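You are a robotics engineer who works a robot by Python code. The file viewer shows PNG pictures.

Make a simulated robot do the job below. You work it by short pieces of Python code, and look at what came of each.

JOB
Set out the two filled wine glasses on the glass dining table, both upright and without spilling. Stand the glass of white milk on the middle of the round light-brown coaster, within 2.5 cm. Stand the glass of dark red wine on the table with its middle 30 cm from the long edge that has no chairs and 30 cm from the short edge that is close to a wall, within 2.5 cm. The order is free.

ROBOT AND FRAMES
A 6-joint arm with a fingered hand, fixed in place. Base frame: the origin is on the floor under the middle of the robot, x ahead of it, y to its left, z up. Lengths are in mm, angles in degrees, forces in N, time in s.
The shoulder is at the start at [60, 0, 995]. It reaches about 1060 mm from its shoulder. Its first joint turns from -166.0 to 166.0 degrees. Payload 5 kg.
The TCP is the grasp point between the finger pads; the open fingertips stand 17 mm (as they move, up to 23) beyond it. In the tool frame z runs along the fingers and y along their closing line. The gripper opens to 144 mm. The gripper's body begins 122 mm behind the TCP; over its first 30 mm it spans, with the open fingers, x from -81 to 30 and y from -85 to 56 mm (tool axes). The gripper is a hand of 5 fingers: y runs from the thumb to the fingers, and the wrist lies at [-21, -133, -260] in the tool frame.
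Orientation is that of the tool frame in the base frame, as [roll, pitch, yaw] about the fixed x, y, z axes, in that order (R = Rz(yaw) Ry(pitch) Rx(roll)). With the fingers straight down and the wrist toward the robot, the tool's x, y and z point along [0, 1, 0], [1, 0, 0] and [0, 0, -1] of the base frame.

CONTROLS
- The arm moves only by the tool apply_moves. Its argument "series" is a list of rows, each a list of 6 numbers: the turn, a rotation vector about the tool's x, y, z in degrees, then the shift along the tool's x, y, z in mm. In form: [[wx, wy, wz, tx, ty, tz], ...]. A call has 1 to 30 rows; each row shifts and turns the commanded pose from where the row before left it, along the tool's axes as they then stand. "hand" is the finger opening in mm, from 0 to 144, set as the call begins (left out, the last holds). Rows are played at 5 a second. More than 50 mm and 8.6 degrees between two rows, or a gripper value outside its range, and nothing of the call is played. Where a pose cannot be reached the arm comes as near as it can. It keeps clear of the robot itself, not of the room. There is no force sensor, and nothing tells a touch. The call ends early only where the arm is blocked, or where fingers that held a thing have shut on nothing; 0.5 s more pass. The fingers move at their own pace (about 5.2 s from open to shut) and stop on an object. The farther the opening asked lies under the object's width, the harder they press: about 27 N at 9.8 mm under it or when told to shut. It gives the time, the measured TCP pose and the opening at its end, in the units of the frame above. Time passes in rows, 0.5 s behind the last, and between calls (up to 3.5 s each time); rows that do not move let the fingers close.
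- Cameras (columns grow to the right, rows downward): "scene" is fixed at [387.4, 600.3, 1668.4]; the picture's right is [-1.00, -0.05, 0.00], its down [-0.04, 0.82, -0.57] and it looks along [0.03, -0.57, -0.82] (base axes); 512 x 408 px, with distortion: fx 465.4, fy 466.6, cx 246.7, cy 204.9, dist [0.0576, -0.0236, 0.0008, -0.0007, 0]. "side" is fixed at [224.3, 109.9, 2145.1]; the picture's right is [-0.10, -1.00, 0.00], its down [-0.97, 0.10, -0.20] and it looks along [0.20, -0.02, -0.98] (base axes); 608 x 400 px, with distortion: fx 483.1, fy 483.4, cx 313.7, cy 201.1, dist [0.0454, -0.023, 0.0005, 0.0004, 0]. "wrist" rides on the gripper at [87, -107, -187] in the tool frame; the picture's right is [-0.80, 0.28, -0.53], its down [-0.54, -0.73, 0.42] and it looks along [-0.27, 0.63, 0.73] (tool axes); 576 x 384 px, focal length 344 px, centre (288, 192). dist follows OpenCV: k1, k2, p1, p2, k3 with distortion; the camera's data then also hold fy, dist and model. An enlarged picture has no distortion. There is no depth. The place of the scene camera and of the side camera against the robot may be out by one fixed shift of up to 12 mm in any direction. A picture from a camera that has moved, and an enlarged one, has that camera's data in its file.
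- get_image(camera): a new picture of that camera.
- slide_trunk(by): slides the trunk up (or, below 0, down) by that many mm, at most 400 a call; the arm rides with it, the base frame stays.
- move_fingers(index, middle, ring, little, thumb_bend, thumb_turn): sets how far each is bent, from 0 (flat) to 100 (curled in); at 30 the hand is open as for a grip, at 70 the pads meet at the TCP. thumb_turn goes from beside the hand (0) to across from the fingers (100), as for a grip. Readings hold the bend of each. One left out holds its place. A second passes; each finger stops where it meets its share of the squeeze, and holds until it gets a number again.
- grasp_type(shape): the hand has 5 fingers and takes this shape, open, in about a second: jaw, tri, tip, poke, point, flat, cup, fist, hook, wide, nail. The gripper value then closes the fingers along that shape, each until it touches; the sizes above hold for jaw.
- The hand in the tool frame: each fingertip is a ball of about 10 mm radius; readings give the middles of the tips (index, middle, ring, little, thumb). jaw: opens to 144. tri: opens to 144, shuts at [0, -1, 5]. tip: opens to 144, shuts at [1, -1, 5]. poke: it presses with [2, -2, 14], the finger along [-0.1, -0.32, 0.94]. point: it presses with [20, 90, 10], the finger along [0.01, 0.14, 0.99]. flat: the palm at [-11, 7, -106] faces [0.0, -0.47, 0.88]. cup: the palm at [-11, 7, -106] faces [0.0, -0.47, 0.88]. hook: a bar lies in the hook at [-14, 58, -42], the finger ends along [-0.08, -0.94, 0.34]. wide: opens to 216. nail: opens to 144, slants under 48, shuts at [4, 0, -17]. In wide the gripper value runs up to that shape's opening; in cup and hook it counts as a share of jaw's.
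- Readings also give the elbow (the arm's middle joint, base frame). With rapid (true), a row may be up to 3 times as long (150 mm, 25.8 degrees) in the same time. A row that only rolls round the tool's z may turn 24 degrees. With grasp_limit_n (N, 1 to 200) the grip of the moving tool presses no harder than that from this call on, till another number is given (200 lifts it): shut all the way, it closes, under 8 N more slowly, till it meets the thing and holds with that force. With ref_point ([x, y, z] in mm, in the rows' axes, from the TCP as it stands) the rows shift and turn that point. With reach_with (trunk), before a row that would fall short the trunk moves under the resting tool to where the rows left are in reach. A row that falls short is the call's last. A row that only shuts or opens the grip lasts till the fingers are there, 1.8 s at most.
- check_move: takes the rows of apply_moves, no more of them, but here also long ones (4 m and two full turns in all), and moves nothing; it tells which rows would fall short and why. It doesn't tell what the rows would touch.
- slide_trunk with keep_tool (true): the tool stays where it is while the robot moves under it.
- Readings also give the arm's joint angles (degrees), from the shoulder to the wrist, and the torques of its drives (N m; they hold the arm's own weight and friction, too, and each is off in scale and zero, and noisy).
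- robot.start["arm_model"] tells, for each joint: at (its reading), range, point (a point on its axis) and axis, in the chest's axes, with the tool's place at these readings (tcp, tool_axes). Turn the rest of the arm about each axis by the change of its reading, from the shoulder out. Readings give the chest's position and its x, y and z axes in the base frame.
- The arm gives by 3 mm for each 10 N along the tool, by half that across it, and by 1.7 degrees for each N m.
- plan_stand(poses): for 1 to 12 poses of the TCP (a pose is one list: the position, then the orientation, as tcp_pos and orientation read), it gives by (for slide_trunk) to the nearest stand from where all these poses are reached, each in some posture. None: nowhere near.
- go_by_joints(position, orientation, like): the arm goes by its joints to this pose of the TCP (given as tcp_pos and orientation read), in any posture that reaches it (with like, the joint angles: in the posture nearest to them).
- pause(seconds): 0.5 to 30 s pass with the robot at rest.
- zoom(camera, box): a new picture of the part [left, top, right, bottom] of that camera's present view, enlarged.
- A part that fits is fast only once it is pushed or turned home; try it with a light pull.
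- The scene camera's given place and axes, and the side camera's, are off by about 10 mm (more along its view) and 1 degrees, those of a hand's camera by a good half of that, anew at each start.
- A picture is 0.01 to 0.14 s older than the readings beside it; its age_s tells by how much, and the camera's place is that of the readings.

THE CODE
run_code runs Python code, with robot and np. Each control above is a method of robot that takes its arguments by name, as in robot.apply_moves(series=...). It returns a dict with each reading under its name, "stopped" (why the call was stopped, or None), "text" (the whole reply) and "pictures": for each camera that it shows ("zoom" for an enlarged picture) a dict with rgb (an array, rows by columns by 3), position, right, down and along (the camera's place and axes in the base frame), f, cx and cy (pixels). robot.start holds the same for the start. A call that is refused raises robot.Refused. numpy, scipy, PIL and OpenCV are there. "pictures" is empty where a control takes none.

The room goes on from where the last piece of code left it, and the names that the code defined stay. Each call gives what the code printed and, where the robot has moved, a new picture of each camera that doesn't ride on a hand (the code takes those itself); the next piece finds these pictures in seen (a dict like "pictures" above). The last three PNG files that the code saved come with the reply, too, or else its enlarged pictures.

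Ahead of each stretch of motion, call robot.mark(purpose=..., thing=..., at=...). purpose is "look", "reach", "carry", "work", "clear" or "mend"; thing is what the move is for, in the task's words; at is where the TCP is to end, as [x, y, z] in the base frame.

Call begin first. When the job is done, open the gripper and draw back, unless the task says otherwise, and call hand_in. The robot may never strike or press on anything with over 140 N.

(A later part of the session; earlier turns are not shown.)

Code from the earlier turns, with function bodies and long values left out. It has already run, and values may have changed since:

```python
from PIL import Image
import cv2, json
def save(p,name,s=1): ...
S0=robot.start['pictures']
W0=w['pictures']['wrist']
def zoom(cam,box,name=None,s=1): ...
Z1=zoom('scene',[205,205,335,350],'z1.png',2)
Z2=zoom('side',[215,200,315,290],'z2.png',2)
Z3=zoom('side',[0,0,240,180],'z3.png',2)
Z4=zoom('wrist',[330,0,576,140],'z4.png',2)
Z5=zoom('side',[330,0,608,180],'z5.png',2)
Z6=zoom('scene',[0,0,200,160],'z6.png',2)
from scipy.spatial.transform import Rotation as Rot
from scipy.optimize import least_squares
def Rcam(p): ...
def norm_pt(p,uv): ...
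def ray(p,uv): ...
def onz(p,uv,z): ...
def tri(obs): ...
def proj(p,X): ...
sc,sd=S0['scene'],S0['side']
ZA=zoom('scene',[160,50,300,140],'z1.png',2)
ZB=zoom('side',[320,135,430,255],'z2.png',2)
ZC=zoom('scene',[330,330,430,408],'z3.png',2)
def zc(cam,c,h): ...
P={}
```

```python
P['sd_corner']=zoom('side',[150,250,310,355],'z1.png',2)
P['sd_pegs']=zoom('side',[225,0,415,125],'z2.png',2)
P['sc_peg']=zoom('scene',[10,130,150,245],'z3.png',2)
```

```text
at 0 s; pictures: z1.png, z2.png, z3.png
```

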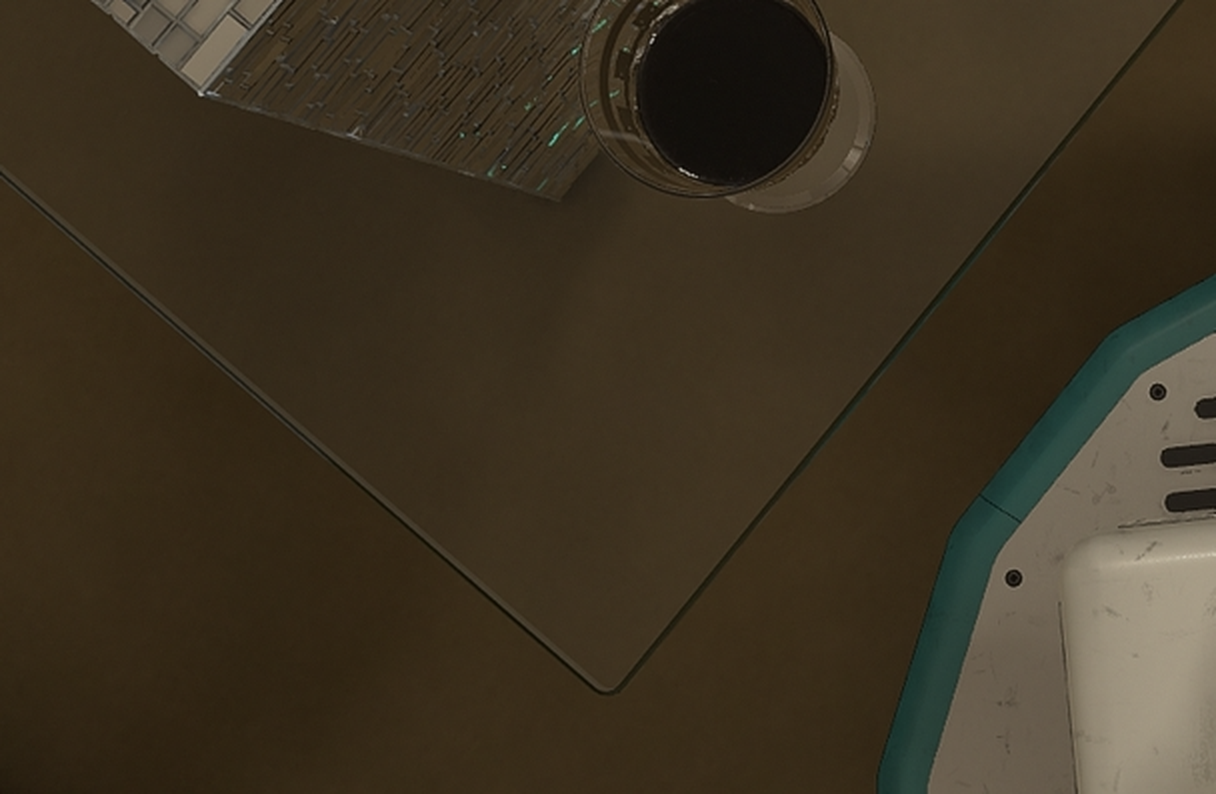

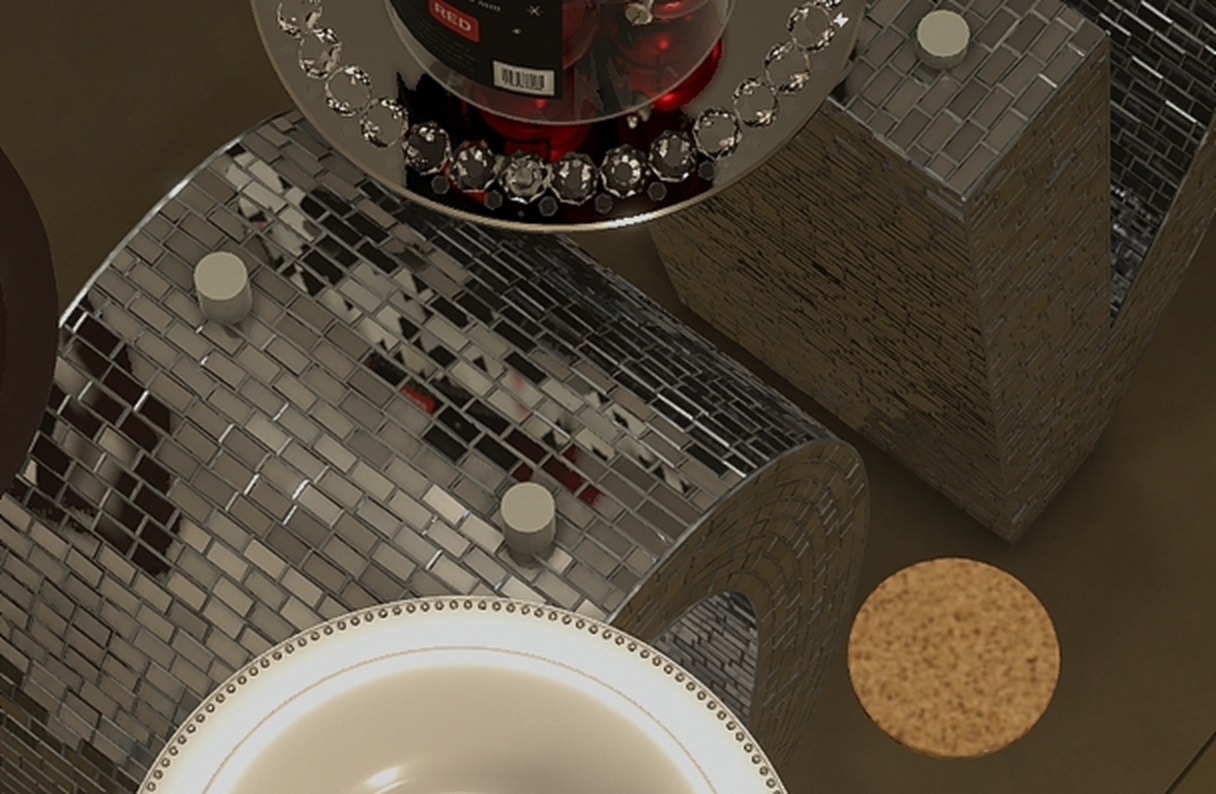

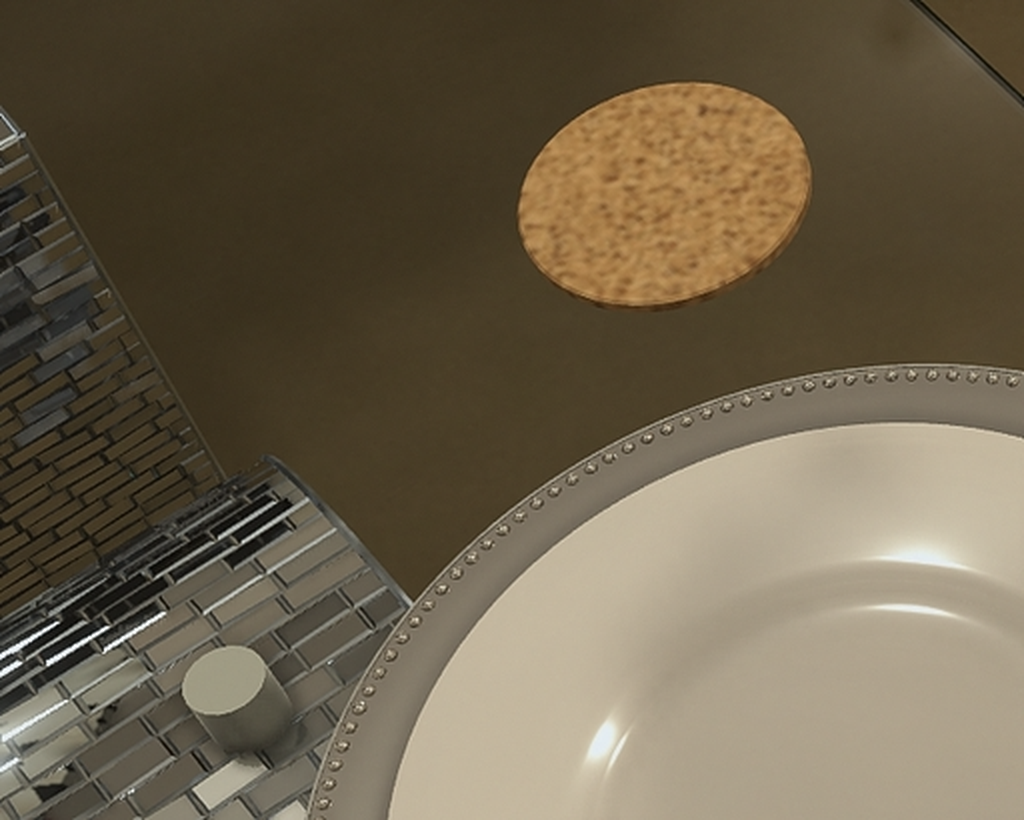

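```python
from scipy.ndimage import map_coordinates, gaussian_filter
from PIL import ImageDraw
P['sc_plate']=zoom('scene',[35,130,265,325])
P['sd_plate']=zoom('side',[215,80,405,210])
P['w_plate']=zoom('wrist',[0,30,340,260])
def gray(p): return np.array(p['rgb'],float).mean(2)
def circ(c,r,n=72):
    a=np.linspace(0,2*np.pi,n,endpoint=False); return np.array(c)+r*np.c_[np.cos(a),np.sin(a),0*a]
def fitcirc(p,uvs,z):
    X=np.array([onz(p,uv,z) for uv in uvs])[:,:2]
    f=lambda q:np.linalg.norm(X-q[:2],axis=1)-q[2]
    A=np.c_[2*X,np.ones(len(X))];s=np.linalg.lstsq(A,(X**2).sum(1),rcond=None)[0]
    r=least_squares(f,[s[0],s[1],np.sqrt(s[2]+s[0]**2+s[1]**2)],loss='cauchy',f_scale=0.3)
    return r.x,f(r.x)
def edgepts(p,c,r,k=4,sign=0,n=90,img=None):
    g=gaussian_filter(gray(p) if img is None else img,0.7)
    uv=proj(p,circ(c,r,n));t=np.roll(uv,-1,0)-np.roll(uv,1,0);nn=np.c_[t[:,1],-t[:,0]];nn/=np.linalg.norm(nn,axis=1)[:,None]
    if ((uv-uv.mean(0))*nn).sum()<0: nn=-nn
    s=np.arange(-k,k+.01,.1);out=[]
    for a,b in zip(uv,nn):
        q=a+s[:,None]*b
        if q.min()<2 or q[:,0].max()>g.shape[1]-2 or q[:,1].max()>g.shape[0]-2: continue
        v=map_coordinates(g,[q[:,1]-.5,q[:,0]-.5],order=3);d=np.gradient(v)
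        d=np.abs(d) if sign==0 else d*sign
        i=np.argmax(d)
        if 0<i<len(s)-1: out.append(q[i])
    return np.array(out)
def refine(p,p0,uvs,z,k=3,sign=0,img=None,tol=0.6):
    q,_=fitcirc(p0,uvs,z)
    for kk in (k,2):
        e=edgepts(p,[q[0],q[1],z],q[2],kk,sign,img=img);q,res=fitcirc(p,e,z)
    m=np.abs(res)<tol
    print(q,m.sum(),len(e),res[m].std().round(2))
    return e[m]
A=np.array
C={}
C['plate']=[('scene',P['sc_plate'],refine(P['sc_plate'],sc,A([(157,625),(335,473),(476,590),(300,747)])/2.5,820,5,-1)),
 ('wrist',P['w_plate'],refine(P['w_plate'],W0,A([(110,235),(260,113),(497,310),(350,437)])/2,820,5,-1))]
C['charger']=[('scene',P['sc_plate'],refine(P['sc_plate'],sc,A([(125,640),(345,453),(517,595),(295,791)])/2.5,810,5,-1)),
 ('side',P['sd_plate'],refine(P['sd_plate'],sd,A([(602,368),(743,235),(885,370),(745,505)])/2.5,810,5,-1)),
 ('wrist',P['w_plate'],refine(P['w_plate'],W0,A([(41,250),(235,92),(524,335),(335,495)])/2,810,5,-1))]
rb=lambda p:np.array(p['rgb'],float)[:,:,0]
C['coaster']=[('scene',P['sc_peg'],refine(P['sc_peg'],P['sc_peg'],A([(518,208),(690,82),(811,180),(640,305)])/2,795,3,-1,rb(P['sc_peg']))),
 ('side',P['sd_pegs'],refine(P['sd_pegs'],P['sd_pegs'],A([(848,657),(955,557),(1060,657),(953,756)])/2,795,3,-1,rb(P['sd_pegs'])))]
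C['mrim']=[('scene',P['sc_milk'],refine(P['sc_milk'],P['sc_milk'],A([(298,220),(515,33),(732,220),(515,408)])/2,977,2,1)),
 ('side',P['sd_milk'],refine(P['sd_milk'],Z2,A([(553,237),(700,92),(846,237),(700,382)])/2,977,2,1))]
C['wrim']=[('scene',P['sc_wine'],refine(P['sc_wine'],P['sc_wine'],A([(292,245),(515,34),(755,250),(530,461)])/2,977,2,1)),
 ('side',P['sd_wine'],refine(P['sd_wine'],Z2,A([(269,520),(417,373),(565,520),(417,670)])/2,977,2,1))]
def overlay(p,ptsl,name,s=2):
    im=Image.fromarray(np.array(p['rgb']).astype(np.uint8));im=im.resize((im.width*s,im.height*s),Image.LANCZOS);d=ImageDraw.Draw(im)
    for pts,col in ptsl:
        for u,v in np.array(pts).reshape(-1,2)*s: d.ellipse([u-1.5,v-1.5,u+1,v+1],fill=col)
    im.save(name)
overlay(P['sc_milk'],[(C['mrim'][0][2],'red')],'z1.png')
overlay(P['sd_wine'],[(C['wrim'][1][2],'red')],'z2.png')
overlay(P['w_plate'],[(C['plate'][1][2],'red'),(C['charger'][2][2],'blue')],'z3.png')
```

```text
[662.24 115.   131.53] 88 90 0.27
[659.36 120.2  128.14] 46 89 0.36
[659.94 114.63 162.73] 85 89 0.21
[661.85 114.45 162.13] 90 90 0.22
[656.02 119.92 159.02] 43 70 0.28
[ 776.71 -128.9    49.62] 81 89 0.31
[ 776.94 -125.37   48.98] 83 90 0.13
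[406.88 184.7   40.86] 85 87 0.21
[409.1  185.67  40.36] 83 85 0.14
[336.12 268.99  41.01] 82 85 0.21
[339.05 268.87  40.36] 86 87 0.09
at 0 s; pictures: z1.png, z2.png, z3.png
```

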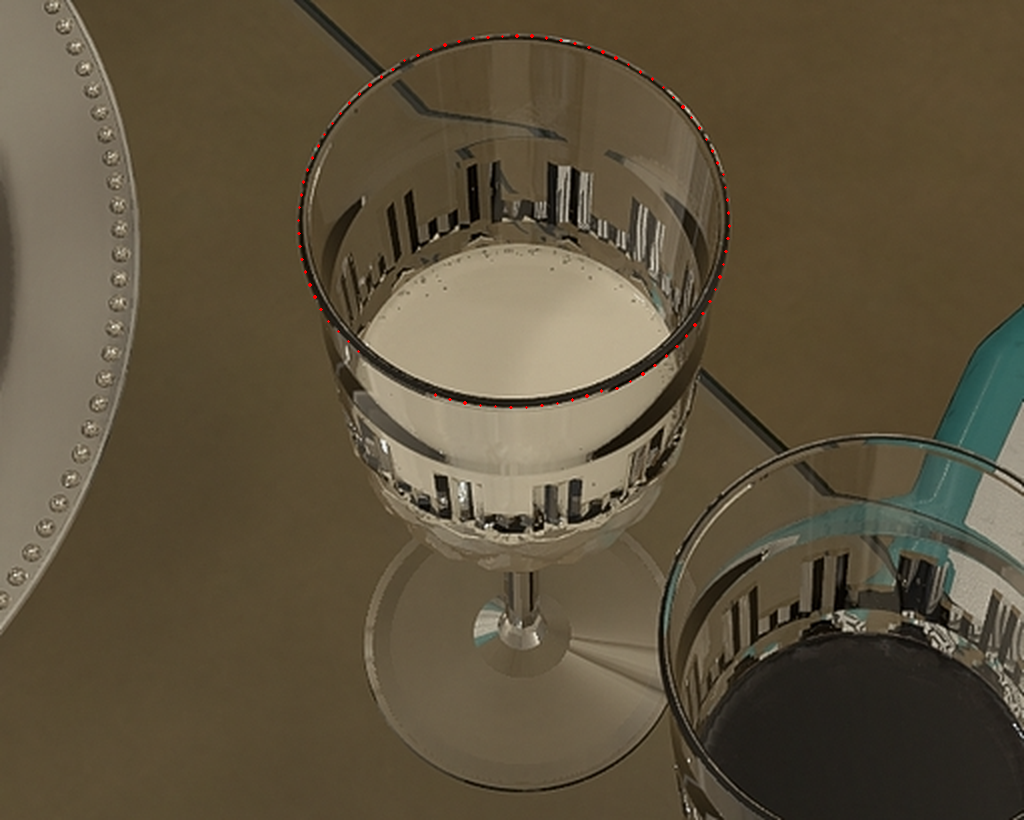

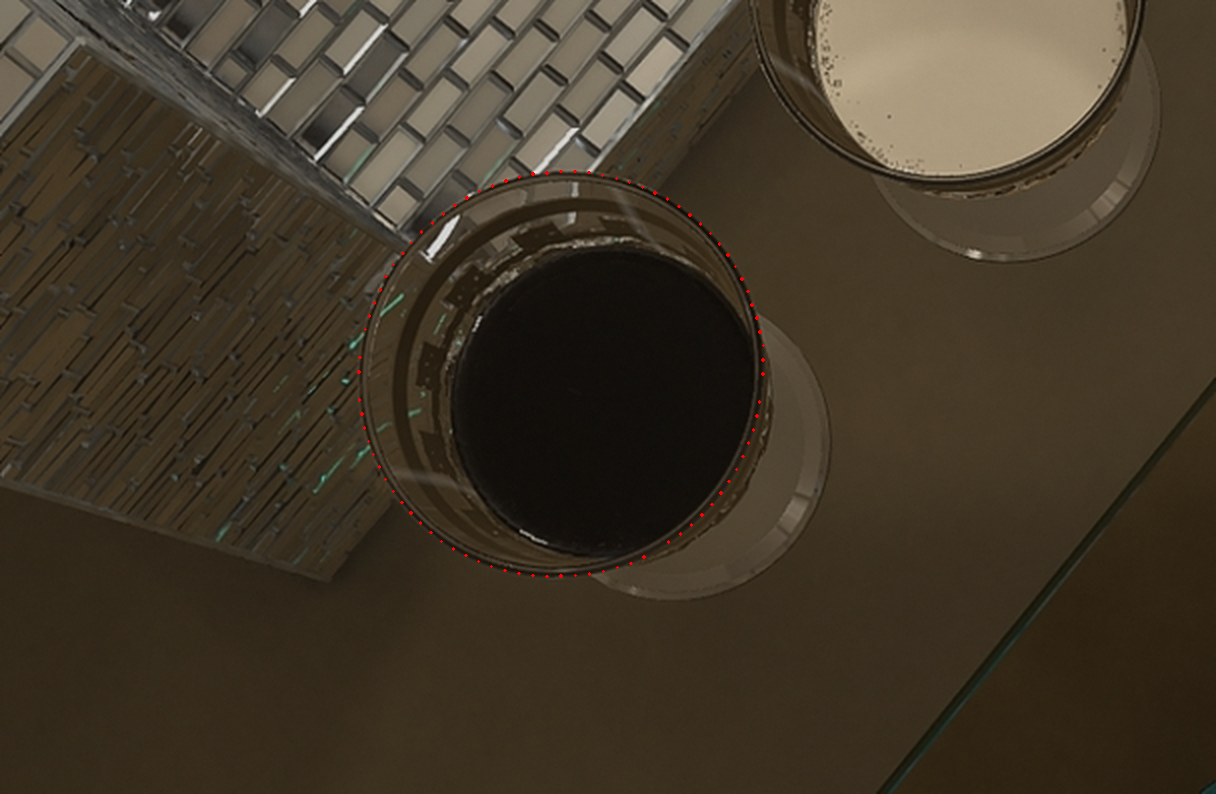

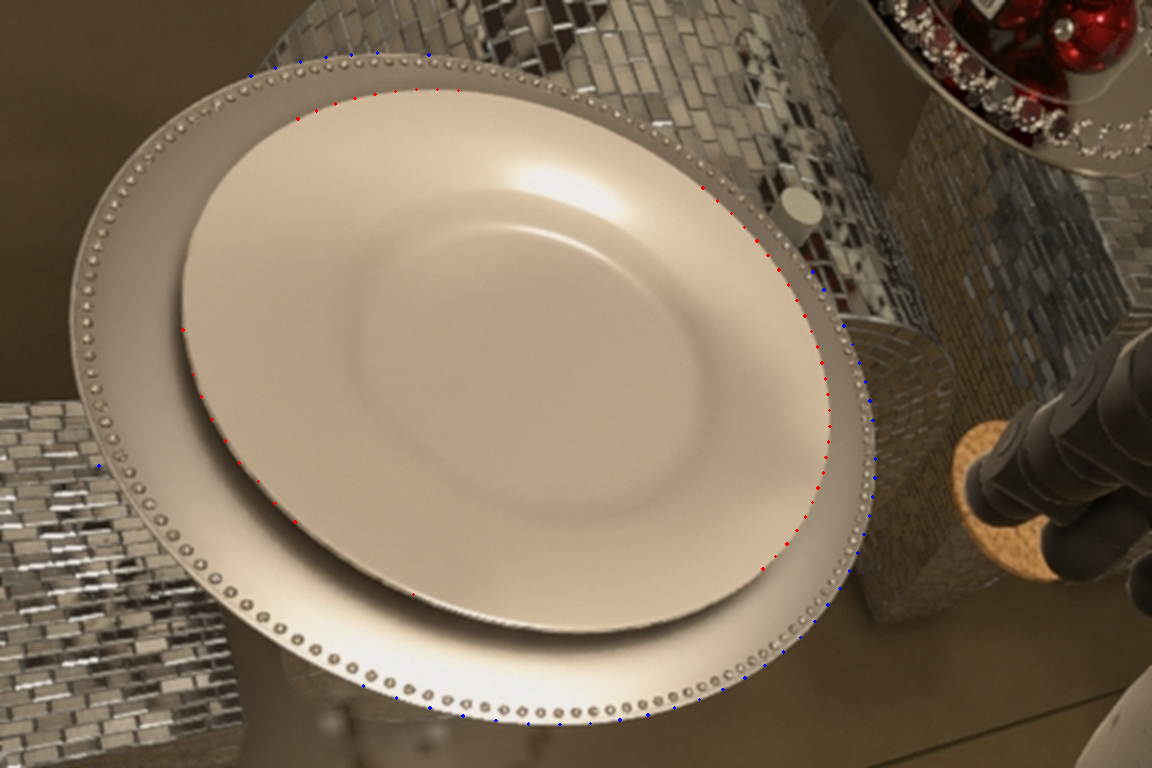

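```python
C['plate'][1]=('wrist',P['w_plate'],refine(P['w_plate'],W0,A([(110,235),(260,113),(497,310),(350,437)])/2,820,5,-1,tol=1.5))
C['charger'][2]=('wrist',P['w_plate'],refine(P['w_plate'],W0,A([(41,250),(235,92),(524,335),(335,495)])/2,810,5,-1,tol=1.5))
C['mfoot']=[('scene',P['sc_milk'],A([(364,655),(385,725),(440,773),(522,792),(600,774),(655,728),(640,547),(400,556)])/2),
            ('side',P['sd_wine'],A([(1161,105),(1140,185),(1080,243),(1005,263),(930,243),(880,195)])/2)]
C['wfoot']=[('scene',P['sc_wine'],A([(301,620),(325,700),(390,764),(475,785),(560,758),(620,690),(637,620),(330,525)])/2),
            ('side',P['sd_wine'],A([(831,440),(808,522),(750,579),(672,600),(605,585),(800,345)])/2)]
def linepts(p,a,b,k=4,n=25):
    g=gaussian_filter(gray(p),0.6);a=A(a,float);b=A(b,float);t=(b-a)/np.linalg.norm(b-a);nn=A([t[1],-t[0]]);s=np.arange(-k,k,.1);out=[]
    for u in np.linspace(0,1,n):
        q=a+(b-a)*u+s[:,None]*nn
        v=sum(map_coordinates(g,[q[:,1]-.5+j*t[1],q[:,0]-.5+j*t[0]],order=3,mode='nearest') for j in (-2,-1,0,1,2));out.append(q[np.argmin(v)])
    return A(out)
L={'long':[('scene',Z6,linepts(Z6,(10,13),(425,403))),('scene',ZC,linepts(ZC,(200,91),(300,186),2.5)),
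  ('side',Z5,linepts(Z5,(392,4),(127,332))),('side',P['sd_corner'],linepts(P['sd_corner'],(585,6),(318,334))),
  ('wrist',W0,linepts(W0,(5,340.5),(330,239),3))],
 'short':[('scene',ZC,linepts(ZC,(300,231),(142,405))),('side',P['sd_corner'],linepts(P['sd_corner'],(5,92),(292,339))),('side',Z3,linepts(Z3,(6,324),(84,392)))]}
PT={'s1':[('side',P['sd_base'],(329,217)),('scene',P['sc_base'],(185,565))],
's2':[('side',P['sd_base'],(216,363)),('scene',P['sc_base'],(308,685))],
's3':[('side',P['sd_base'],(182,700)),('scene',P['sc_base'],(608,758))],
'h1':[('side',ZB,(578,293)),('scene',P['sc_hand'],(154,360))],
'h2':[('side',ZB,(657,285)),('scene',P['sc_hand'],(163,274))],
'h3':[('side',ZB,(595,362)),('scene',P['sc_hand'],(297,283))],
'h4':[('side',ZB,(675,353)),('scene',P['sc_hand'],(304,195))],
'p1':[('scene',P['sc_peg'],(224,680)),('side',P['sd_pegs'],(527,506)),('wrist',P['w_top'],(537,353))],
'p2':[('side',P['sd_pegs'],(221,275)),('wrist',P['w_top'],(423,60))],
'p3':[('side',P['sd_pegs'],(943,33)),('wrist',P['w_top'],(954,380))],
'bar':[('side',P['sd_pegs'],(524,78)),('wrist',P['w_top'],(747,104))]}
PT={k:[(c,p,A(uv)/2) for c,p,uv in v] for k,v in PT.items()}
def pose(r): return A(r['tcp_pos'],float),Rot.from_euler('xyz',r['orientation'],degrees=True).as_matrix()
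p0,R0=pose(robot.start);tips0=p0+A(robot.start['fingertips'])@R0.T
print(tips0,proj(ZA,tips0)*2,proj(P['sc_hand'],W0['position'])*2,proj(P['w_top'],tips0)*2,proj(ZB,tips0)*2)
for k,v in PT.items(): print(k,tri([(p,uv) for c,p,uv in v]))
for k,v in L.items():
    for c,p,e in v:
        X=A([onz(p,uv,790) for uv in e]);f=np.polyfit(X[:,0],X[:,1],1);print(k,c,f,np.degrees(np.arctan(f[0])),(np.polyval(f,X[:,0])-X[:,1]).std())
for uv in [(264,100),(170,186),(185,565),(308,685),(608,758),(756,700),(847,584)]: print(onz(P['sc_base'],A(uv)/2,290))
for uv in [(487,133),(329,217),(216,363),(182,700),(1038,441)]: print(onz(P['sd_base'],A(uv)/2,290))
```

```text
[659.36 120.2  128.14] 86 89 0.7
[656.02 119.92 159.02] 66 70 0.64
[[ 538.    -8.8 1031.4]
 [ 539.4  -32.8 1031. ]
 [ 540.2  -56.8 1036.6]
 [ 537.6  -79.2 1062.6]
 [ 374.1  -17.4 1033.6]] [[163.63 649.11]
 [170.22 582.91]
 [176.37 502.06]
 [186.1  368.08]
 [804.45 641.62]] [[734.58 685.52]] [[ 777.55  668.07]
 [ 864.59  725.81]
 [ 964.66  771.74]
 [1125.85  788.19]
 [ 524.03 1537.46]] [[443.82 180.8 ]
 [509.18 171.06]
 [576.5  158.17]
 [648.94 137.99]
 [522.08 624.72]]
s1 (array([223.86, 151.15, 314.45]), [2.2, 2.2])
s2 (array([143.09, 229.05, 315.01]), [1.9, 1.9])
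s3 (array([-51.39, 266.71, 316.76]), [2.0, 2.0])
h1 (array([ 448.31,  -25.5 , 1213.73]), [0.4, 0.4])
h2 (array([ 448.34,  -49.3 , 1214.41]), [0.5, 0.5])
h3 (array([ 423.1 ,  -25.52, 1230.09]), [0.3, 0.3])
h4 (array([ 423.15,  -49.02, 1231.35]), [0.3, 0.3])
p1 (array([878.57,  64.92, 774.5 ]), [3.1, 2.8, 5.1])
p2 (array([1019.29,  202.18,  767.79]), [2.1, 2.1])
p3 (array([1120.46, -165.24,  760.48]), [2.0, 2.0])
bar (array([1060.04,   49.03,  847.09]), [2.0, 2.0])
long scene [ -0.99 476.66] -44.79434891125153 0.20639718808073182
long scene [ -0.99 474.8 ] -44.68810211253621 0.05148517719527333
long side [ -0.99 479.18] -44.716411853940286 0.07562538034804053
long side [ -0.99 480.62] -44.74103898670356 0.06488376131244748
long wrist [ -1.   491.55] -45.046247745207 0.1618996779177342
short scene [  1.01 209.61] 45.21261278038938 0.6675863170887065
short side [  1.01 206.5 ] 45.15367199183536 0.0919678551038196
short side [  1.01 206.27] 45.24583481854357 0.05234581884905749
[ 142.65 -246.49  290.  ]
[ 222.01 -162.13  290.  ]
[218.84 143.76 290.  ]
[136.78 222.88 290.  ]
[-61.92 260.94 290.  ]
[-168.86  217.78  290.  ]
[-248.72  134.22  290.  ]
[268.08  45.9  290.  ]
[225.92 150.98 290.  ]
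[143.74 229.95 290.  ]
[-53.64 268.06 290.  ]
[  45.91 -275.96  290.  ]
at 0 s; pictures: none, as the robot has not moved
```

```python
CI={'scene':0,'side':1,'wrist':2}
def prep(c,p,uv):
    n=norm_pt(p,uv);return (CI[c],A(p['position'],float),Rcam(p),np.c_[n,np.ones(len(n))])
KN=[('scene',ZA,A((840,585))/2,tips0[4],0.8),('scene',ZA,A((198,593))/2,tips0[0],0.8),
    ('scene',P['sc_hand'],A((784,599))/2,A(W0['position']),4),('wrist',P['w_top'],A((772,675))/2,tips0[0],1.0),
    ('side',ZB,A((539,640))/2,tips0[4],1.5)]
HP={k:[(c,p,uv,p0,R0) for c,p,uv in PT[k]] for k in ('h1','h2','h3','h4')}   # points that ride on the hand
for k in HP: PT.pop(k)
def BA(verbose=True):
    par={'cam':np.zeros(18),'shift':np.zeros(3),'zt':A([790.]),'corner':A([135.,343,-44.8]),
     'plate':A([660,115,820,130.]),'charger':A([660,115,810,162.]),'coaster':A([777,-126,49.5,4]),'milk':A([407,185.]),'wine':A([337,269.]),'g':A([187,40.5,36.])}
    for k,v in PT.items(): par[k]=tri([(p,uv) for c,p,uv in v])[0]
    for k,v in HP.items(): par[k]=(tri([(o[1],o[2]) for o in v[:2]])[0]-v[0][3])@v[0][4]
    keys=list(par);idx=np.cumsum([0]+[len(par[k]) for k in keys]);x0=np.concatenate([par[k] for k in keys])
    un=lambda x:{k:x[idx[i]:idx[i+1]] for i,k in enumerate(keys)}
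    Cp={k:[prep(*o) for o in v] for k,v in C.items()};Lp={k:[prep(*o) for o in v] for k,v in L.items()};Pp={k:[prep(*o) for o in v] for k,v in PT.items()}
    Kp=[(prep(c,p,uv),X,s) for c,p,uv,X,s in KN];Hp={k:[(prep(*o[:3]),o[3],o[4]) for o in v] for k,v in HP.items()}
    def res(x,det=False):
        q=un(x);cam=q['cam'].reshape(3,6);dR=Rot.from_rotvec(np.radians(cam[:,3:])).as_matrix();out={}
        def rays(o):
            i,pos,R,n=o;return pos+R@cam[i,:3]+(q['shift'] if i<2 else 0),n@(R@dR[i]).T
        def pl(o,z):
            a,d=rays(o);return a+d*((z-a[2])/d[:,2])[:,None]
        def pd(o,X):
            a,d=rays(o);d=d[0]/np.linalg.norm(d[0]);return np.cross(X-a,d)
        out['prior']=np.r_[(cam/A([[5,5,8,.6,.6,.6]]*2+[[3,3,4,.35,.35,.35]])).ravel(),q['shift']/5,(q['coaster'][3]-4)/1.]
        zt=q['zt'][0];g=q['g']
        cs={'plate':q['plate'],'charger':q['charger'],'coaster':[*q['coaster'][:2],zt+q['coaster'][3],q['coaster'][2]],
            'mrim':[*q['milk'],zt+g[0],g[1]],'wrim':[*q['wine'],zt+g[0],g[1]],'mfoot':[*q['milk'],zt+1,g[2]],'wfoot':[*q['wine'],zt+1,g[2]]}
        for k,v in Cp.items():
            for j,o in enumerate(v):
                c=cs[k];X=pl(o,c[2]);out[k,j]=(np.linalg.norm(X[:,:2]-c[:2],axis=1)-c[3])/0.4*min(1,np.sqrt(6/len(X)))
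        a=np.radians(q['corner'][2]);u=A([np.cos(a),np.sin(a)]);w=A([-u[1],u[0]])
        for k,v in Lp.items():
            for j,o in enumerate(v):
                X=pl(o,zt-2);out[k,j]=((X[:,:2]-q['corner'][:2])@(w if k=='long' else u))/1.0*np.sqrt(2/len(X))
        for k,v in Pp.items():
            for j,o in enumerate(v): out[k,j]=pd(o,q[k])/0.7
        out['pegs']=A([q['p1'][2]-q['p2'][2],q['p1'][2]-q['p3'][2]])/2
        for k,v in Hp.items():
            for j,(o,pp,RR) in enumerate(v): out[k,j]=pd(o,pp+RR@q[k])/0.8
        for j,(o,X,s) in enumerate(Kp): out['kn',j]=pd(o,X)/s
        return out if det else np.concatenate(list(out.values()))
    r=least_squares(res,x0,loss='soft_l1');q=un(r.x);sg=un(np.sqrt(np.diag(np.linalg.inv(r.jac.T@r.jac))))
    if verbose:
        for k in keys: print(k,q[k],'+-',sg[k])
        print({k:round(float(np.linalg.norm(v)),1) for k,v in res(r.x,True).items()})
    return q
Q=BA()
def fix(p,c):
    i=CI[c];cam=Q['cam'].reshape(3,6)[i];R=Rcam(p);o=dict(p)
    o['position']=A(p['position'])+R@cam[:3]+(Q['shift'] if i<2 else 0);R2=R@Rot.from_rotvec(np.radians(cam[3:])).as_matrix()
    o['right'],o['down'],o['along']=R2.T;return o
```

```text
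cam [-0.96  0.9   5.51 -0.65 -0.46  0.23 -3.16 -0.47 -2.78  0.12  0.1  -0.1   0.97 -3.25  7.64 -0.18  0.11 -0.67] +- [3.46 3.55 4.87 0.1  0.16 0.22 3.95 3.13 5.92 0.06 0.08 0.26 1.15 1.38 1.63 0.19 0.16 0.23]
shift [ 1.54  2.74 -0.88] +- [3.33 3.87 4.17]
zt [768.82] +- [3.]
corner [139.88 350.86 -44.64] +- [2.49 2.65 0.27]
plate [677.18 118.62 797.37 133.38] +- [1.78 1.5  2.76 0.8 ]
charger [675.1  117.94 786.21 165.3 ] +- [1.77 1.52 2.85 0.99]
coaster [ 792.19 -126.21   49.98    4.43] +- [2.42 2.32 0.32 0.8 ]
milk [415.83 190.31] +- [1.12 1.5 ]
wine [344.59 274.64] +- [1.53 1.83]
g [192.11  41.06  36.32] +- [1.54 0.26 0.26]
s1 [231.21 153.45 256.02] +- [1.77 2.12 7.73]
s2 [147.55 233.72 256.13] +- [2.34 2.45 7.79]
s3 [-53.77 272.31 256.01] +- [3.56 3.22 7.81]
p1 [897.63  66.19 752.6 ] +- [3.14 2.28 3.49]
p2 [1035.45  205.33  751.47] +- [4.17 2.87 3.74]
p3 [1132.8  -165.6   752.44] +- [4.67 3.6  3.57]
bar [1074.3    50.47  835.67] +- [4.29 2.95 3.22]
h1 [  -6.4    -0.8  -161.11] +- [1.85 0.92 2.05]
h2 [ -30.78   -0.66 -161.24] +- [1.92 0.93 2.04]
h3 [  -6.47  -26.42 -177.48] +- [1.87 0.89 2.04]
h4 [ -30.54  -26.26 -178.22] +- [1.95 0.91 2.04]
{'prior': 3.6, ('plate', 0): 1.9, ('plate', 1): 2.5, ('charger', 0): 2.9, ('charger', 1): 1.5, ('charger', 2): 3.0, ('coaster', 0): 1.1, ('coaster', 1): 0.9, ('mrim', 0): 1.5, ('mrim', 1): 1.1, ('wrim', 0): 1.8, ('wrim', 1): 0.8, ('mfoot', 0): 2.2, ('mfoot', 1): 0.9, ('wfoot', 0): 2.7, ('wfoot', 1): 1.5, ('long', 0): 0.3, ('long', 1): 0.5, ('long', 2): 0.3, ('long', 3): 0.5, ('long', 4): 0.3, ('short', 0): 0.7, ('short', 1): 0.3, ('short', 2): 0.1, ('s1', 0): 0.2, ('s1', 1): 0.2, ('s2', 0): 0.1, ('s2', 1): 0.1, ('s3', 0): 0.2, ('s3', 1): 0.2, ('p1', 0): 1.7, ('p1', 1): 1.1, ('p1', 2): 0.9, ('p2', 0): 0.2, ('p2', 1): 0.4, ('p3', 0):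 0.1, ('p3', 1): 0.1, ('bar', 0): 0.0, ('bar', 1): 0.0, 'pegs': 0.6, ('h1', 0): 0.1, ('h1', 1): 0.1, ('h2', 0): 0.1, ('h2', 1): 0.1, ('h3', 0): 0.1, ('h3', 1): 0.1, ('h4', 0): 0.0, ('h4', 1): 0.0, ('kn', 0): 0.7, ('kn', 1): 0.8, ('kn', 2): 0.1, ('kn', 3): 0.7, ('kn', 4): 1.6}
at 0 s; pictures: none, as the robot has not moved
```

```python
def Rdown(psi): return Rot.from_euler('xyz',[180,0,90+psi],degrees=True).as_matrix()
def rows_from(p,R,poses):
    rows=[]
    for p2,R2 in poses:
        rows.append([*Rot.from_matrix(R.T@R2).as_rotvec(degrees=True),*(R.T@(p2-p))]);p,R=p2,R2
    return [[float(x) for x in r] for r in rows]
mj=lambda t:10*t**3-15*t**4+6*t**5
def bez(ctrl,t):
    c=[A(x,float) for x in ctrl]
    while len(c)>1: c=[a+(b-a)*t for a,b in zip(c,c[1:])]
    return c[0]
def path(ctrl,Ra,Rb,n,ease=mj):
    ts=np.linspace(0,1,400);pts=A([bez(ctrl,t) for t in ts]);s=np.r_[0,np.cumsum(np.linalg.norm(np.diff(pts,axis=0),axis=1))];s/=s[-1]
    rv=Rot.from_matrix(Rb@Ra.T).as_rotvec();out=[]
    for i in range(1,n+1):
        e=ease(i/n);out.append((bez(ctrl,np.interp(e,s,ts)),Rot.from_rotvec(rv*e).as_matrix()@Ra))
    return out
def wine_target():
    a=np.radians(Q['corner'][2]);u=A([np.cos(a),np.sin(a)]);w=A([-u[1],u[0]]);return Q['corner'][:2]+299*(u+w)
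print(wine_target())
print(robot.plan_stand(poses=[[416,190,943,180,0,120],[416,190,1015,180,0,120],[792,-126,947,180,0,85],[792,-126,1020,180,0,85],[345,275,943,180,0,130],[564,353,943,180,0,130]])['text'])
pl=path([p0,[416,190,1030],[416,190,1010]],R0,Rdown(30),10)
print(robot.check_move(series=rows_from(p0,R0,pl+[(A([416,190,940.]),Rdown(30)),(A([416,190,1015.]),Rdown(30)),(A([792,-126,1015.]),Rdown(-5)),(A([792,-126,945.]),Rdown(-5)),(A([792,-126,1015.]),Rdown(-5)),(A([345,275,1015.]),Rdown(40)),(A([345,275,940.]),Rdown(40)),(A([564,353,940.]),Rdown(40))]))['text'])
f=fix(P['sc_milk'],'scene');zt=Q['zt'][0]
overlay(f,[(proj(f,circ([*Q['milk'],zt+192-d],r,90)),c) for d,r,c in [(0,41,'red'),(20,39,'lime'),(40,37.5,'cyan'),(60,35.5,'yellow'),(191,36.3,'red')]],'z1.png')
```

```text
[562.72 353.51]
by: 0.0
would fall short: row 4, 5, 6, 7, 8, 9, 10, 11, 12 (row 4: the arm would meet the robot's body; short by 32.0 mm and 4.0 degrees; another posture of the arm reaches the last pose; with reach_with the robot looks for a place from which the rows are in reach)
fingertips at the last pose, as now bent (base frame): [[620.0, 411.0, 935.0], [636.0, 392.0, 934.0], [652.0, 375.0, 940.0], [664.0, 357.0, 966.0], [500.0, 299.0, 937.0]]
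at 0 s; pictures: scene, side, z1.png
```

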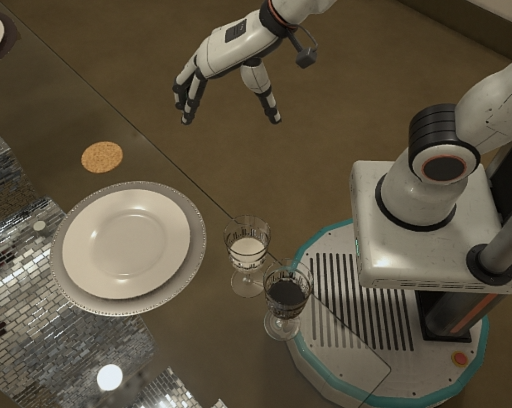

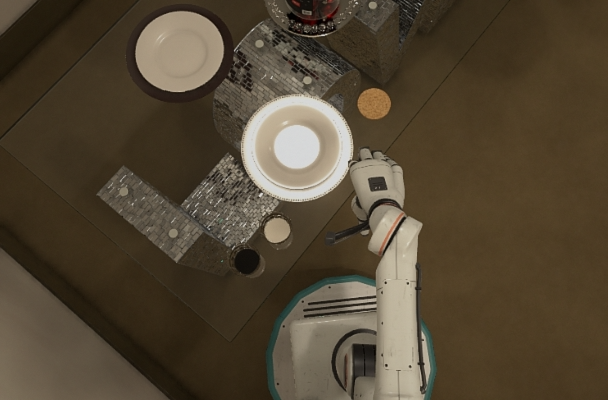

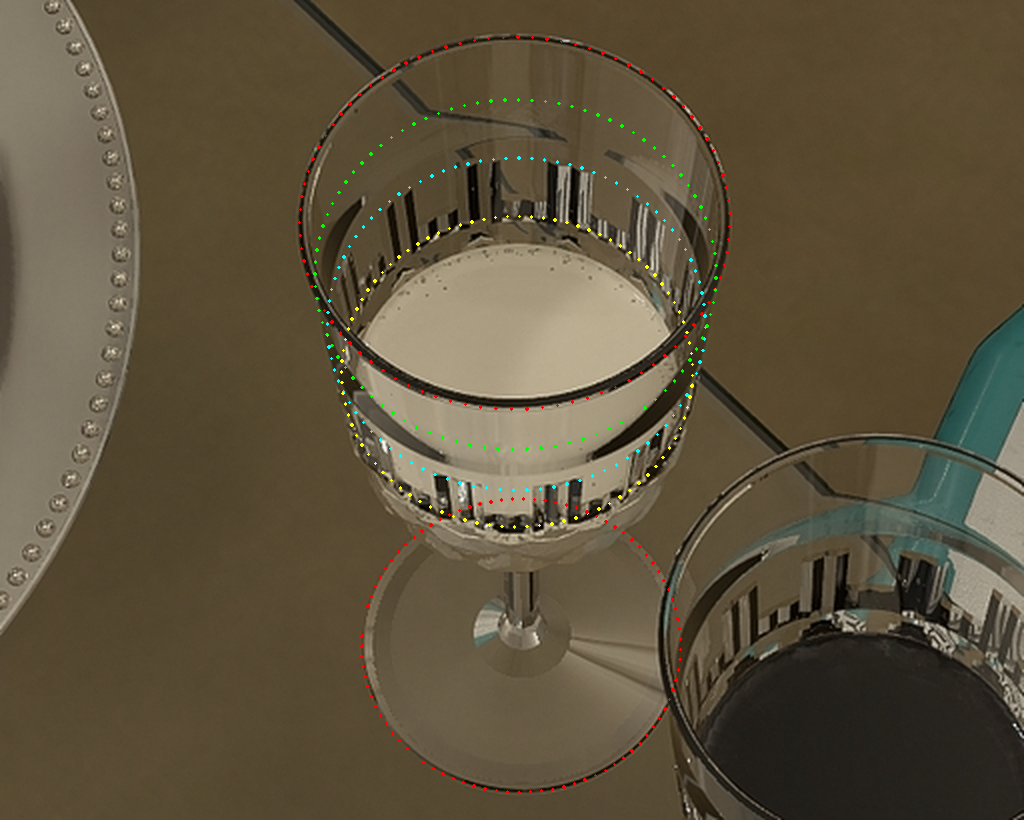

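```python
am=robot.start['arm_model'];ch0=A(robot.start['chest position'])
def fk(q,ch=ch0):
    R=np.eye(3);t=np.zeros(3);pts=[]
    for i in range(7):
        pt=A(am['point'][i]);pts.append(R@pt+t+ch)
        Ri=Rot.from_rotvec(A(am['axis'][i])*np.radians(q[i]-am['at'][i])).as_matrix()
        t=t+R@(pt-Ri@pt);R=R@Ri
    return R@A(am['tcp'])+t+ch,R@A(am['tool_axes']).T,A(pts)
def ik(p,R,q0):
    full=lambda x:np.r_[x[:2],0,x[2:]]
    def f(x):
        a,b,_=fk(full(x));return np.r_[a-p,Rot.from_matrix(b@R.T).as_rotvec()*300]
    r=least_squares(f,np.delete(A(q0,float),2));return full(r.x),np.linalg.norm(r.fun)
for name,xy in [('milk',(416,190)),('wine',(345,275)),('wt',(563,353)),('coaster',(792,-126))]:
    for psi in (-45,-30,-15,0,15):
        pl=path([p0,[*xy,1030],[*xy,1010]],R0,Rdown(psi),10)+[(A([*xy,940.]),Rdown(psi))]
        q,e=ik(A([*xy,1010.]),Rdown(psi),am['at']);q2,e=ik(A([*xy,940.]),Rdown(psi),am['at'])
        print(name,psi,q.round(0),q2.round(0),fk(q)[2][3].round(0),robot.check_move(series=rows_from(p0,R0,pl))['text'].split('\n')[0][:130])
```

```text
milk -45 [-48. -13.   0. 119. -66.  94.  74.] [-48.  -9.   0. 126. -64.  83.  85.] [  34.  -30. 1350.] would fall short: row 3, 4, 5, 6, 7, 8, 9, 10, 11 (row 3: the arm would meet the robot's body; short by 20.0 mm and 4.0 degrees; a
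milk -30 [-46. -18.   0. 124. -62.  82.  65.] [-46. -15.   0. 131. -62.  72.  77.] [   9.  -54. 1344.] would fall short: row 3, 4, 5, 6, 7, 8, 9, 10, 11 (row 3: the arm would meet the robot's body; short by 18.0 mm and 3.0 degrees; a
milk -15 [-43. -24.   0. 128. -56.  70.  53.] [-43. -20.   0. 136. -57.  59.  65.] [ -17.  -72. 1336.] would fall short: row 3, 4, 5, 6, 7, 8, 9, 10, 11 (row 3: the arm would meet the robot's body; short by 17.0 mm and 1.0 degrees; a
milk 0 [-37. -27.   0. 131. -44.  58.  36.] [-37. -24.   0. 139. -47.  46.  47.] [ -42.  -79. 1328.] would fall short: row 3, 4, 5, 6, 7, 8, 9, 10, 11 (row 3: the arm would meet the robot's body; short by 14.0 mm and 0.0 degrees; a
milk 15 [-30. -29.   0. 132. -27.  49.  10.] [-30. -26.   0. 140. -27.  36.  18.] [ -60.  -71. 1324.] would fall short: row 3, 4, 5, 6, 7, 8, 9, 10, 11 (row 3: the arm would meet the robot's body; short by 8.0 mm and 1.0 degrees; an
wine -45 [-64.  -8.   0. 115. -68. 106.  81.] [-64.  -4.   0. 121. -64.  95.  92.] [  57.   -8. 1352.] would fall short: row 2, 3, 4, 5, 6, 7, 8, 9, 10, 11 (row 2: the arm would meet the robot's body; short by 7.0 mm and 1.0 degrees;
wine -30 [-64. -13.   0. 120. -66.  95.  75.] [-64. -10.   0. 127. -64.  84.  86.] [  41.  -40. 1350.] would fall short: row 2, 3, 4, 5, 6, 7, 8, 9, 10, 11 (row 2: the arm would meet the robot's body; short by 7.0 mm and 1.0 degrees;
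wine -15 [-63. -19.   0. 125. -63.  83.  66.] [-63. -16.   0. 132. -62.  73.  77.] [  24.  -71. 1343.] would fall short: row 2, 3, 4, 5, 6, 7, 8, 9, 10, 11 (row 2: the arm would meet the robot's body; short by 6.0 mm and 0.0 degrees;
wine 0 [-59. -24.   0. 129. -56.  71.  54.] [-59. -21.   0. 137. -57.  61.  66.] [   4.  -96. 1334.] would fall short: row 2, 3, 4, 5, 6, 7, 8, 9, 10, 11 (row 2: the arm would meet the robot's body; short by 5.0 mm and 0.0 degrees;
wine 15 [-54. -29.   0. 132. -45.  59.  37.] [-54. -25.   0. 140. -48.  48.  48.] [ -19. -110. 1326.] would fall short: row 2, 3, 4, 5, 6, 7, 8, 9, 10, 11 (row 2: the arm would meet the robot's body; short by 4.0 mm and 0.0 degrees;
wt -45 [-48.  23.   0.  77. -68. 100.  68.] [-48.  25.   0.  84. -65.  91.  77.] [ 178.  128. 1307.] every row is in reach
wt -30 [-47.  17.   0.  86. -63.  85.  63.] [-47.  20.   0.  92. -62.  77.  72.] [ 157.  103. 1323.] every row is in reach
wt -15 [-45.  12.   0.  92. -56.  71.  54.] [-45.  15.   0.  99. -57.  63.  64.] [ 141.   79. 1334.] every row is in reach
wt 0 [-42.   8.   0.  97. -47.  59.  42.] [-42.  11.   0. 103. -50.  49.  52.] [ 128.   60. 1340.] every row is in reach
wt 15 [-38.   6.   0.  99. -34.  48.  22.] [-38.   9.   0. 106. -36.  38.  31.] [ 121.   47. 1344.] every row is in reach
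coaster -45 [  4.  30.   0.  67. -46.  66.  33.] [  4.  32.   0.  74. -47.  57.  41.] [ 272.  -16. 1282.] every row is in reach
coaster -30 [  7.  28.   0.  71. -33.  56.  16.] [  7.  29.   0.  78. -33.  46.  23.] [ 258.  -26. 1292.] every row is in reach
coaster -15 [ 11.  27.   0.  72. -18.  52.  -7.] [ 11.  29.   0.  79. -15.  41.  -3.] [ 253.  -37. 1293.] every row is in reach
coaster 0 [ 14.  29.   0.  69.  -3.  54. -33.] [ 14.  30.   0.  77.   2.  44. -33.] [ 259.  -49. 1288.] every row is in reach
coaster 15 [ 17.  32.   0.  64.   6.  63. -57.] [ 17.  34.   0.  72.  12.  53. -59.] [ 274.  -64. 1274.] every row is in reach
at 0 s; pictures: scene, side
```

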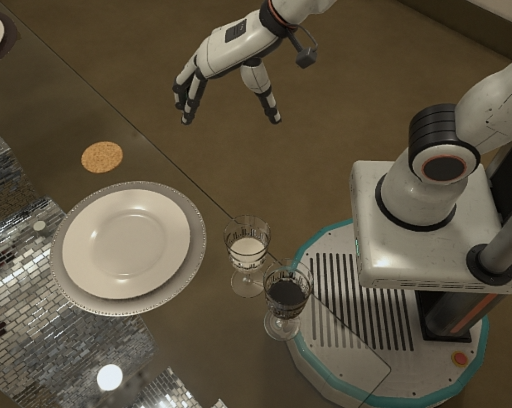

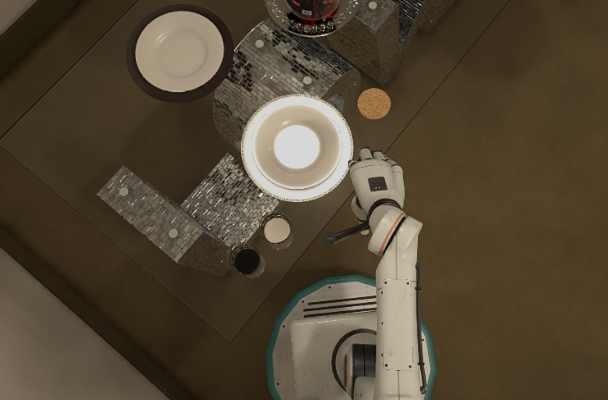

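```python
def chk(p,R,pl): return robot.check_move(series=rows_from(p,R,pl))['text'].split('\n')[0][:150]
for name,xy in [('milk',(416,190)),('wine',(345,275))]:
    for psi in (-20,-10,0,10,20,30,45):
        pl=path([p0,[520,100,1035],[xy[0]+50,xy[1],1025],[*xy,1005]],R0,Rdown(psi),10)+[(A([*xy,940.]),Rdown(psi))]
        d=A([60,0])-A(xy);d=d/np.linalg.norm(d)
        pl+=[(A([*xy,1020.]),Rdown(psi))]+[(A([*(A(xy)+d*k),1020.]),Rdown(psi)) for k in (10,20,30,40)]
        print(name,psi,chk(p0,R0,pl))
```

```text
milk -20 every row is in reach
milk -10 every row is in reach
milk 0 every row is in reach
milk 10 would fall short: row 16 (row 16: the arm would meet the robot's body; short by 7.0 mm and 0.0 degrees; the last pose is in reach with the trunk moved
milk 20 would fall short: row 15, 16 (row 15: the arm would meet the robot's body; short by 6.0 mm and 0.0 degrees; the last pose is in reach with the trunk m
milk 30 would fall short: row 15, 16 (row 15: the arm would meet the robot's body; short by 8.0 mm and 0.0 degrees; the last pose is in reach with the trunk m
milk 45 would fall short: row 16 (row 16: the arm would meet the robot's body; short by 7.0 mm and 0.0 degrees; the last pose is in reach with the trunk moved
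wine -20 every row is in reach
wine -10 every row is in reach
wine 0 every row is in reach
wine 10 every row is in reach
wine 20 every row is in reach
wine 30 every row is in reach
wine 45 would fall short: row 16 (row 16: the arm would meet the robot's body; short by 5.0 mm and 0.0 degrees; the last pose is in reach with the trunk moved
at 0 s; pictures: scene, side
```

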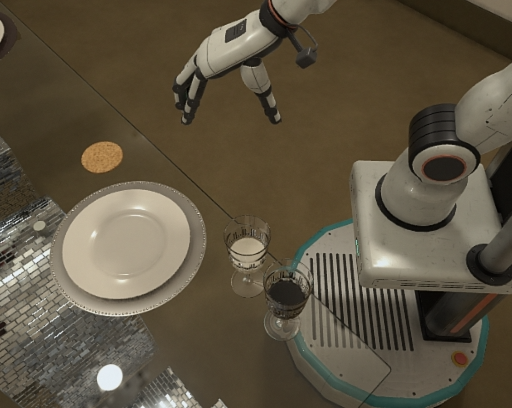

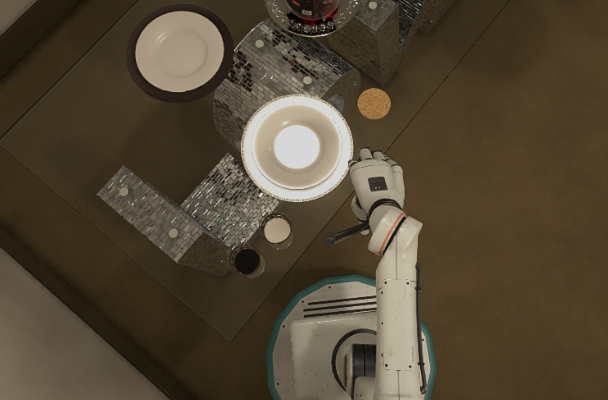

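```python
def show(r):
    print({k:r[k] for k in ('stopped','clock','tcp_pos','orientation','finger_gap','bend','fingertips','joint angles','joint torques','chest position') if k in r})
cmd=[p0.copy(),R0.copy()]
def go(pl,**kw):
    rows=rows_from(cmd[0],cmd[1],pl)
    t=robot.check_move(series=rows)['text']
    assert t.startswith('every row'),t
    r=robot.apply_moves(series=rows,**kw);cmd[0],cmd[1]=pl[-1][0].copy(),pl[-1][1].copy();show(r);return r
robot.mark(purpose='reach',thing='glass of white milk',at=[416,190,943])
r=robot.grasp_type(shape='tri');show(r)
r1=go(path([p0,[510,90,1035],[450,190,1030],[416,190,1005]],R0,Rdown(30),12),hand=112)
W1=robot.get_image(camera='wrist')['pictures']['wrist'];save(W1,'wrist.png',2)
P['sc1']=zoom('scene',[165,150,330,300],'z1.png',2)
P['sd1']=zoom('side',[200,170,370,290],'z2.png',2)
```

```text
{'stopped': None, 'clock': 0.9, 'tcp_pos': [457.0, -17.8, 1036.6], 'orientation': [180.0, 0.1, 90.0], 'finger_gap': 143.2, 'bend': [30.0, 30.0, 94.0, 93.0, 31.0, 97.0], 'fingertips': [[12.7, 81.1, 4.1], [-13.3, 82.4, 6.3], [-36.8, -10.7, -75.0], [-52.2, -13.4, -80.0], [0.3, -83.0, 3.0]], 'joint angles': [8.6, -30.4, 0.0, 129.1, -6.5, 52.3, -25.8], 'joint torques': [-1.3, -7.76, -0.53, -18.57, 0.34, -1.82, 0.13], 'chest position': [0.3, -0.4, 996.1]}
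{'stopped': None, 'clock': 3.8, 'tcp_pos': [416.0, 191.0, 1005.9], 'orientation': [179.9, 0.3, 119.7], 'finger_gap': 114.1, 'bend': [39.0, 39.0, 95.0, 96.0, 38.0, 98.0], 'fingertips': [[11.9, 66.7, 6.7], [-13.0, 66.2, 6.0], [-35.6, -10.3, -77.4], [-52.1, -11.8, -87.9], [-0.6, -67.4, 3.9]], 'joint angles': [-23.0, -28.9, 0.0, 132.5, -5.9, 46.1, -22.3], 'joint torques': [0.07, -8.23, -0.6, -19.12, 0.56, -1.82, -0.11], 'chest position': [0.3, -0.2, 996.1]}
at 4 s; pictures: scene, side, wrist.png, z1.png, z2.png
```

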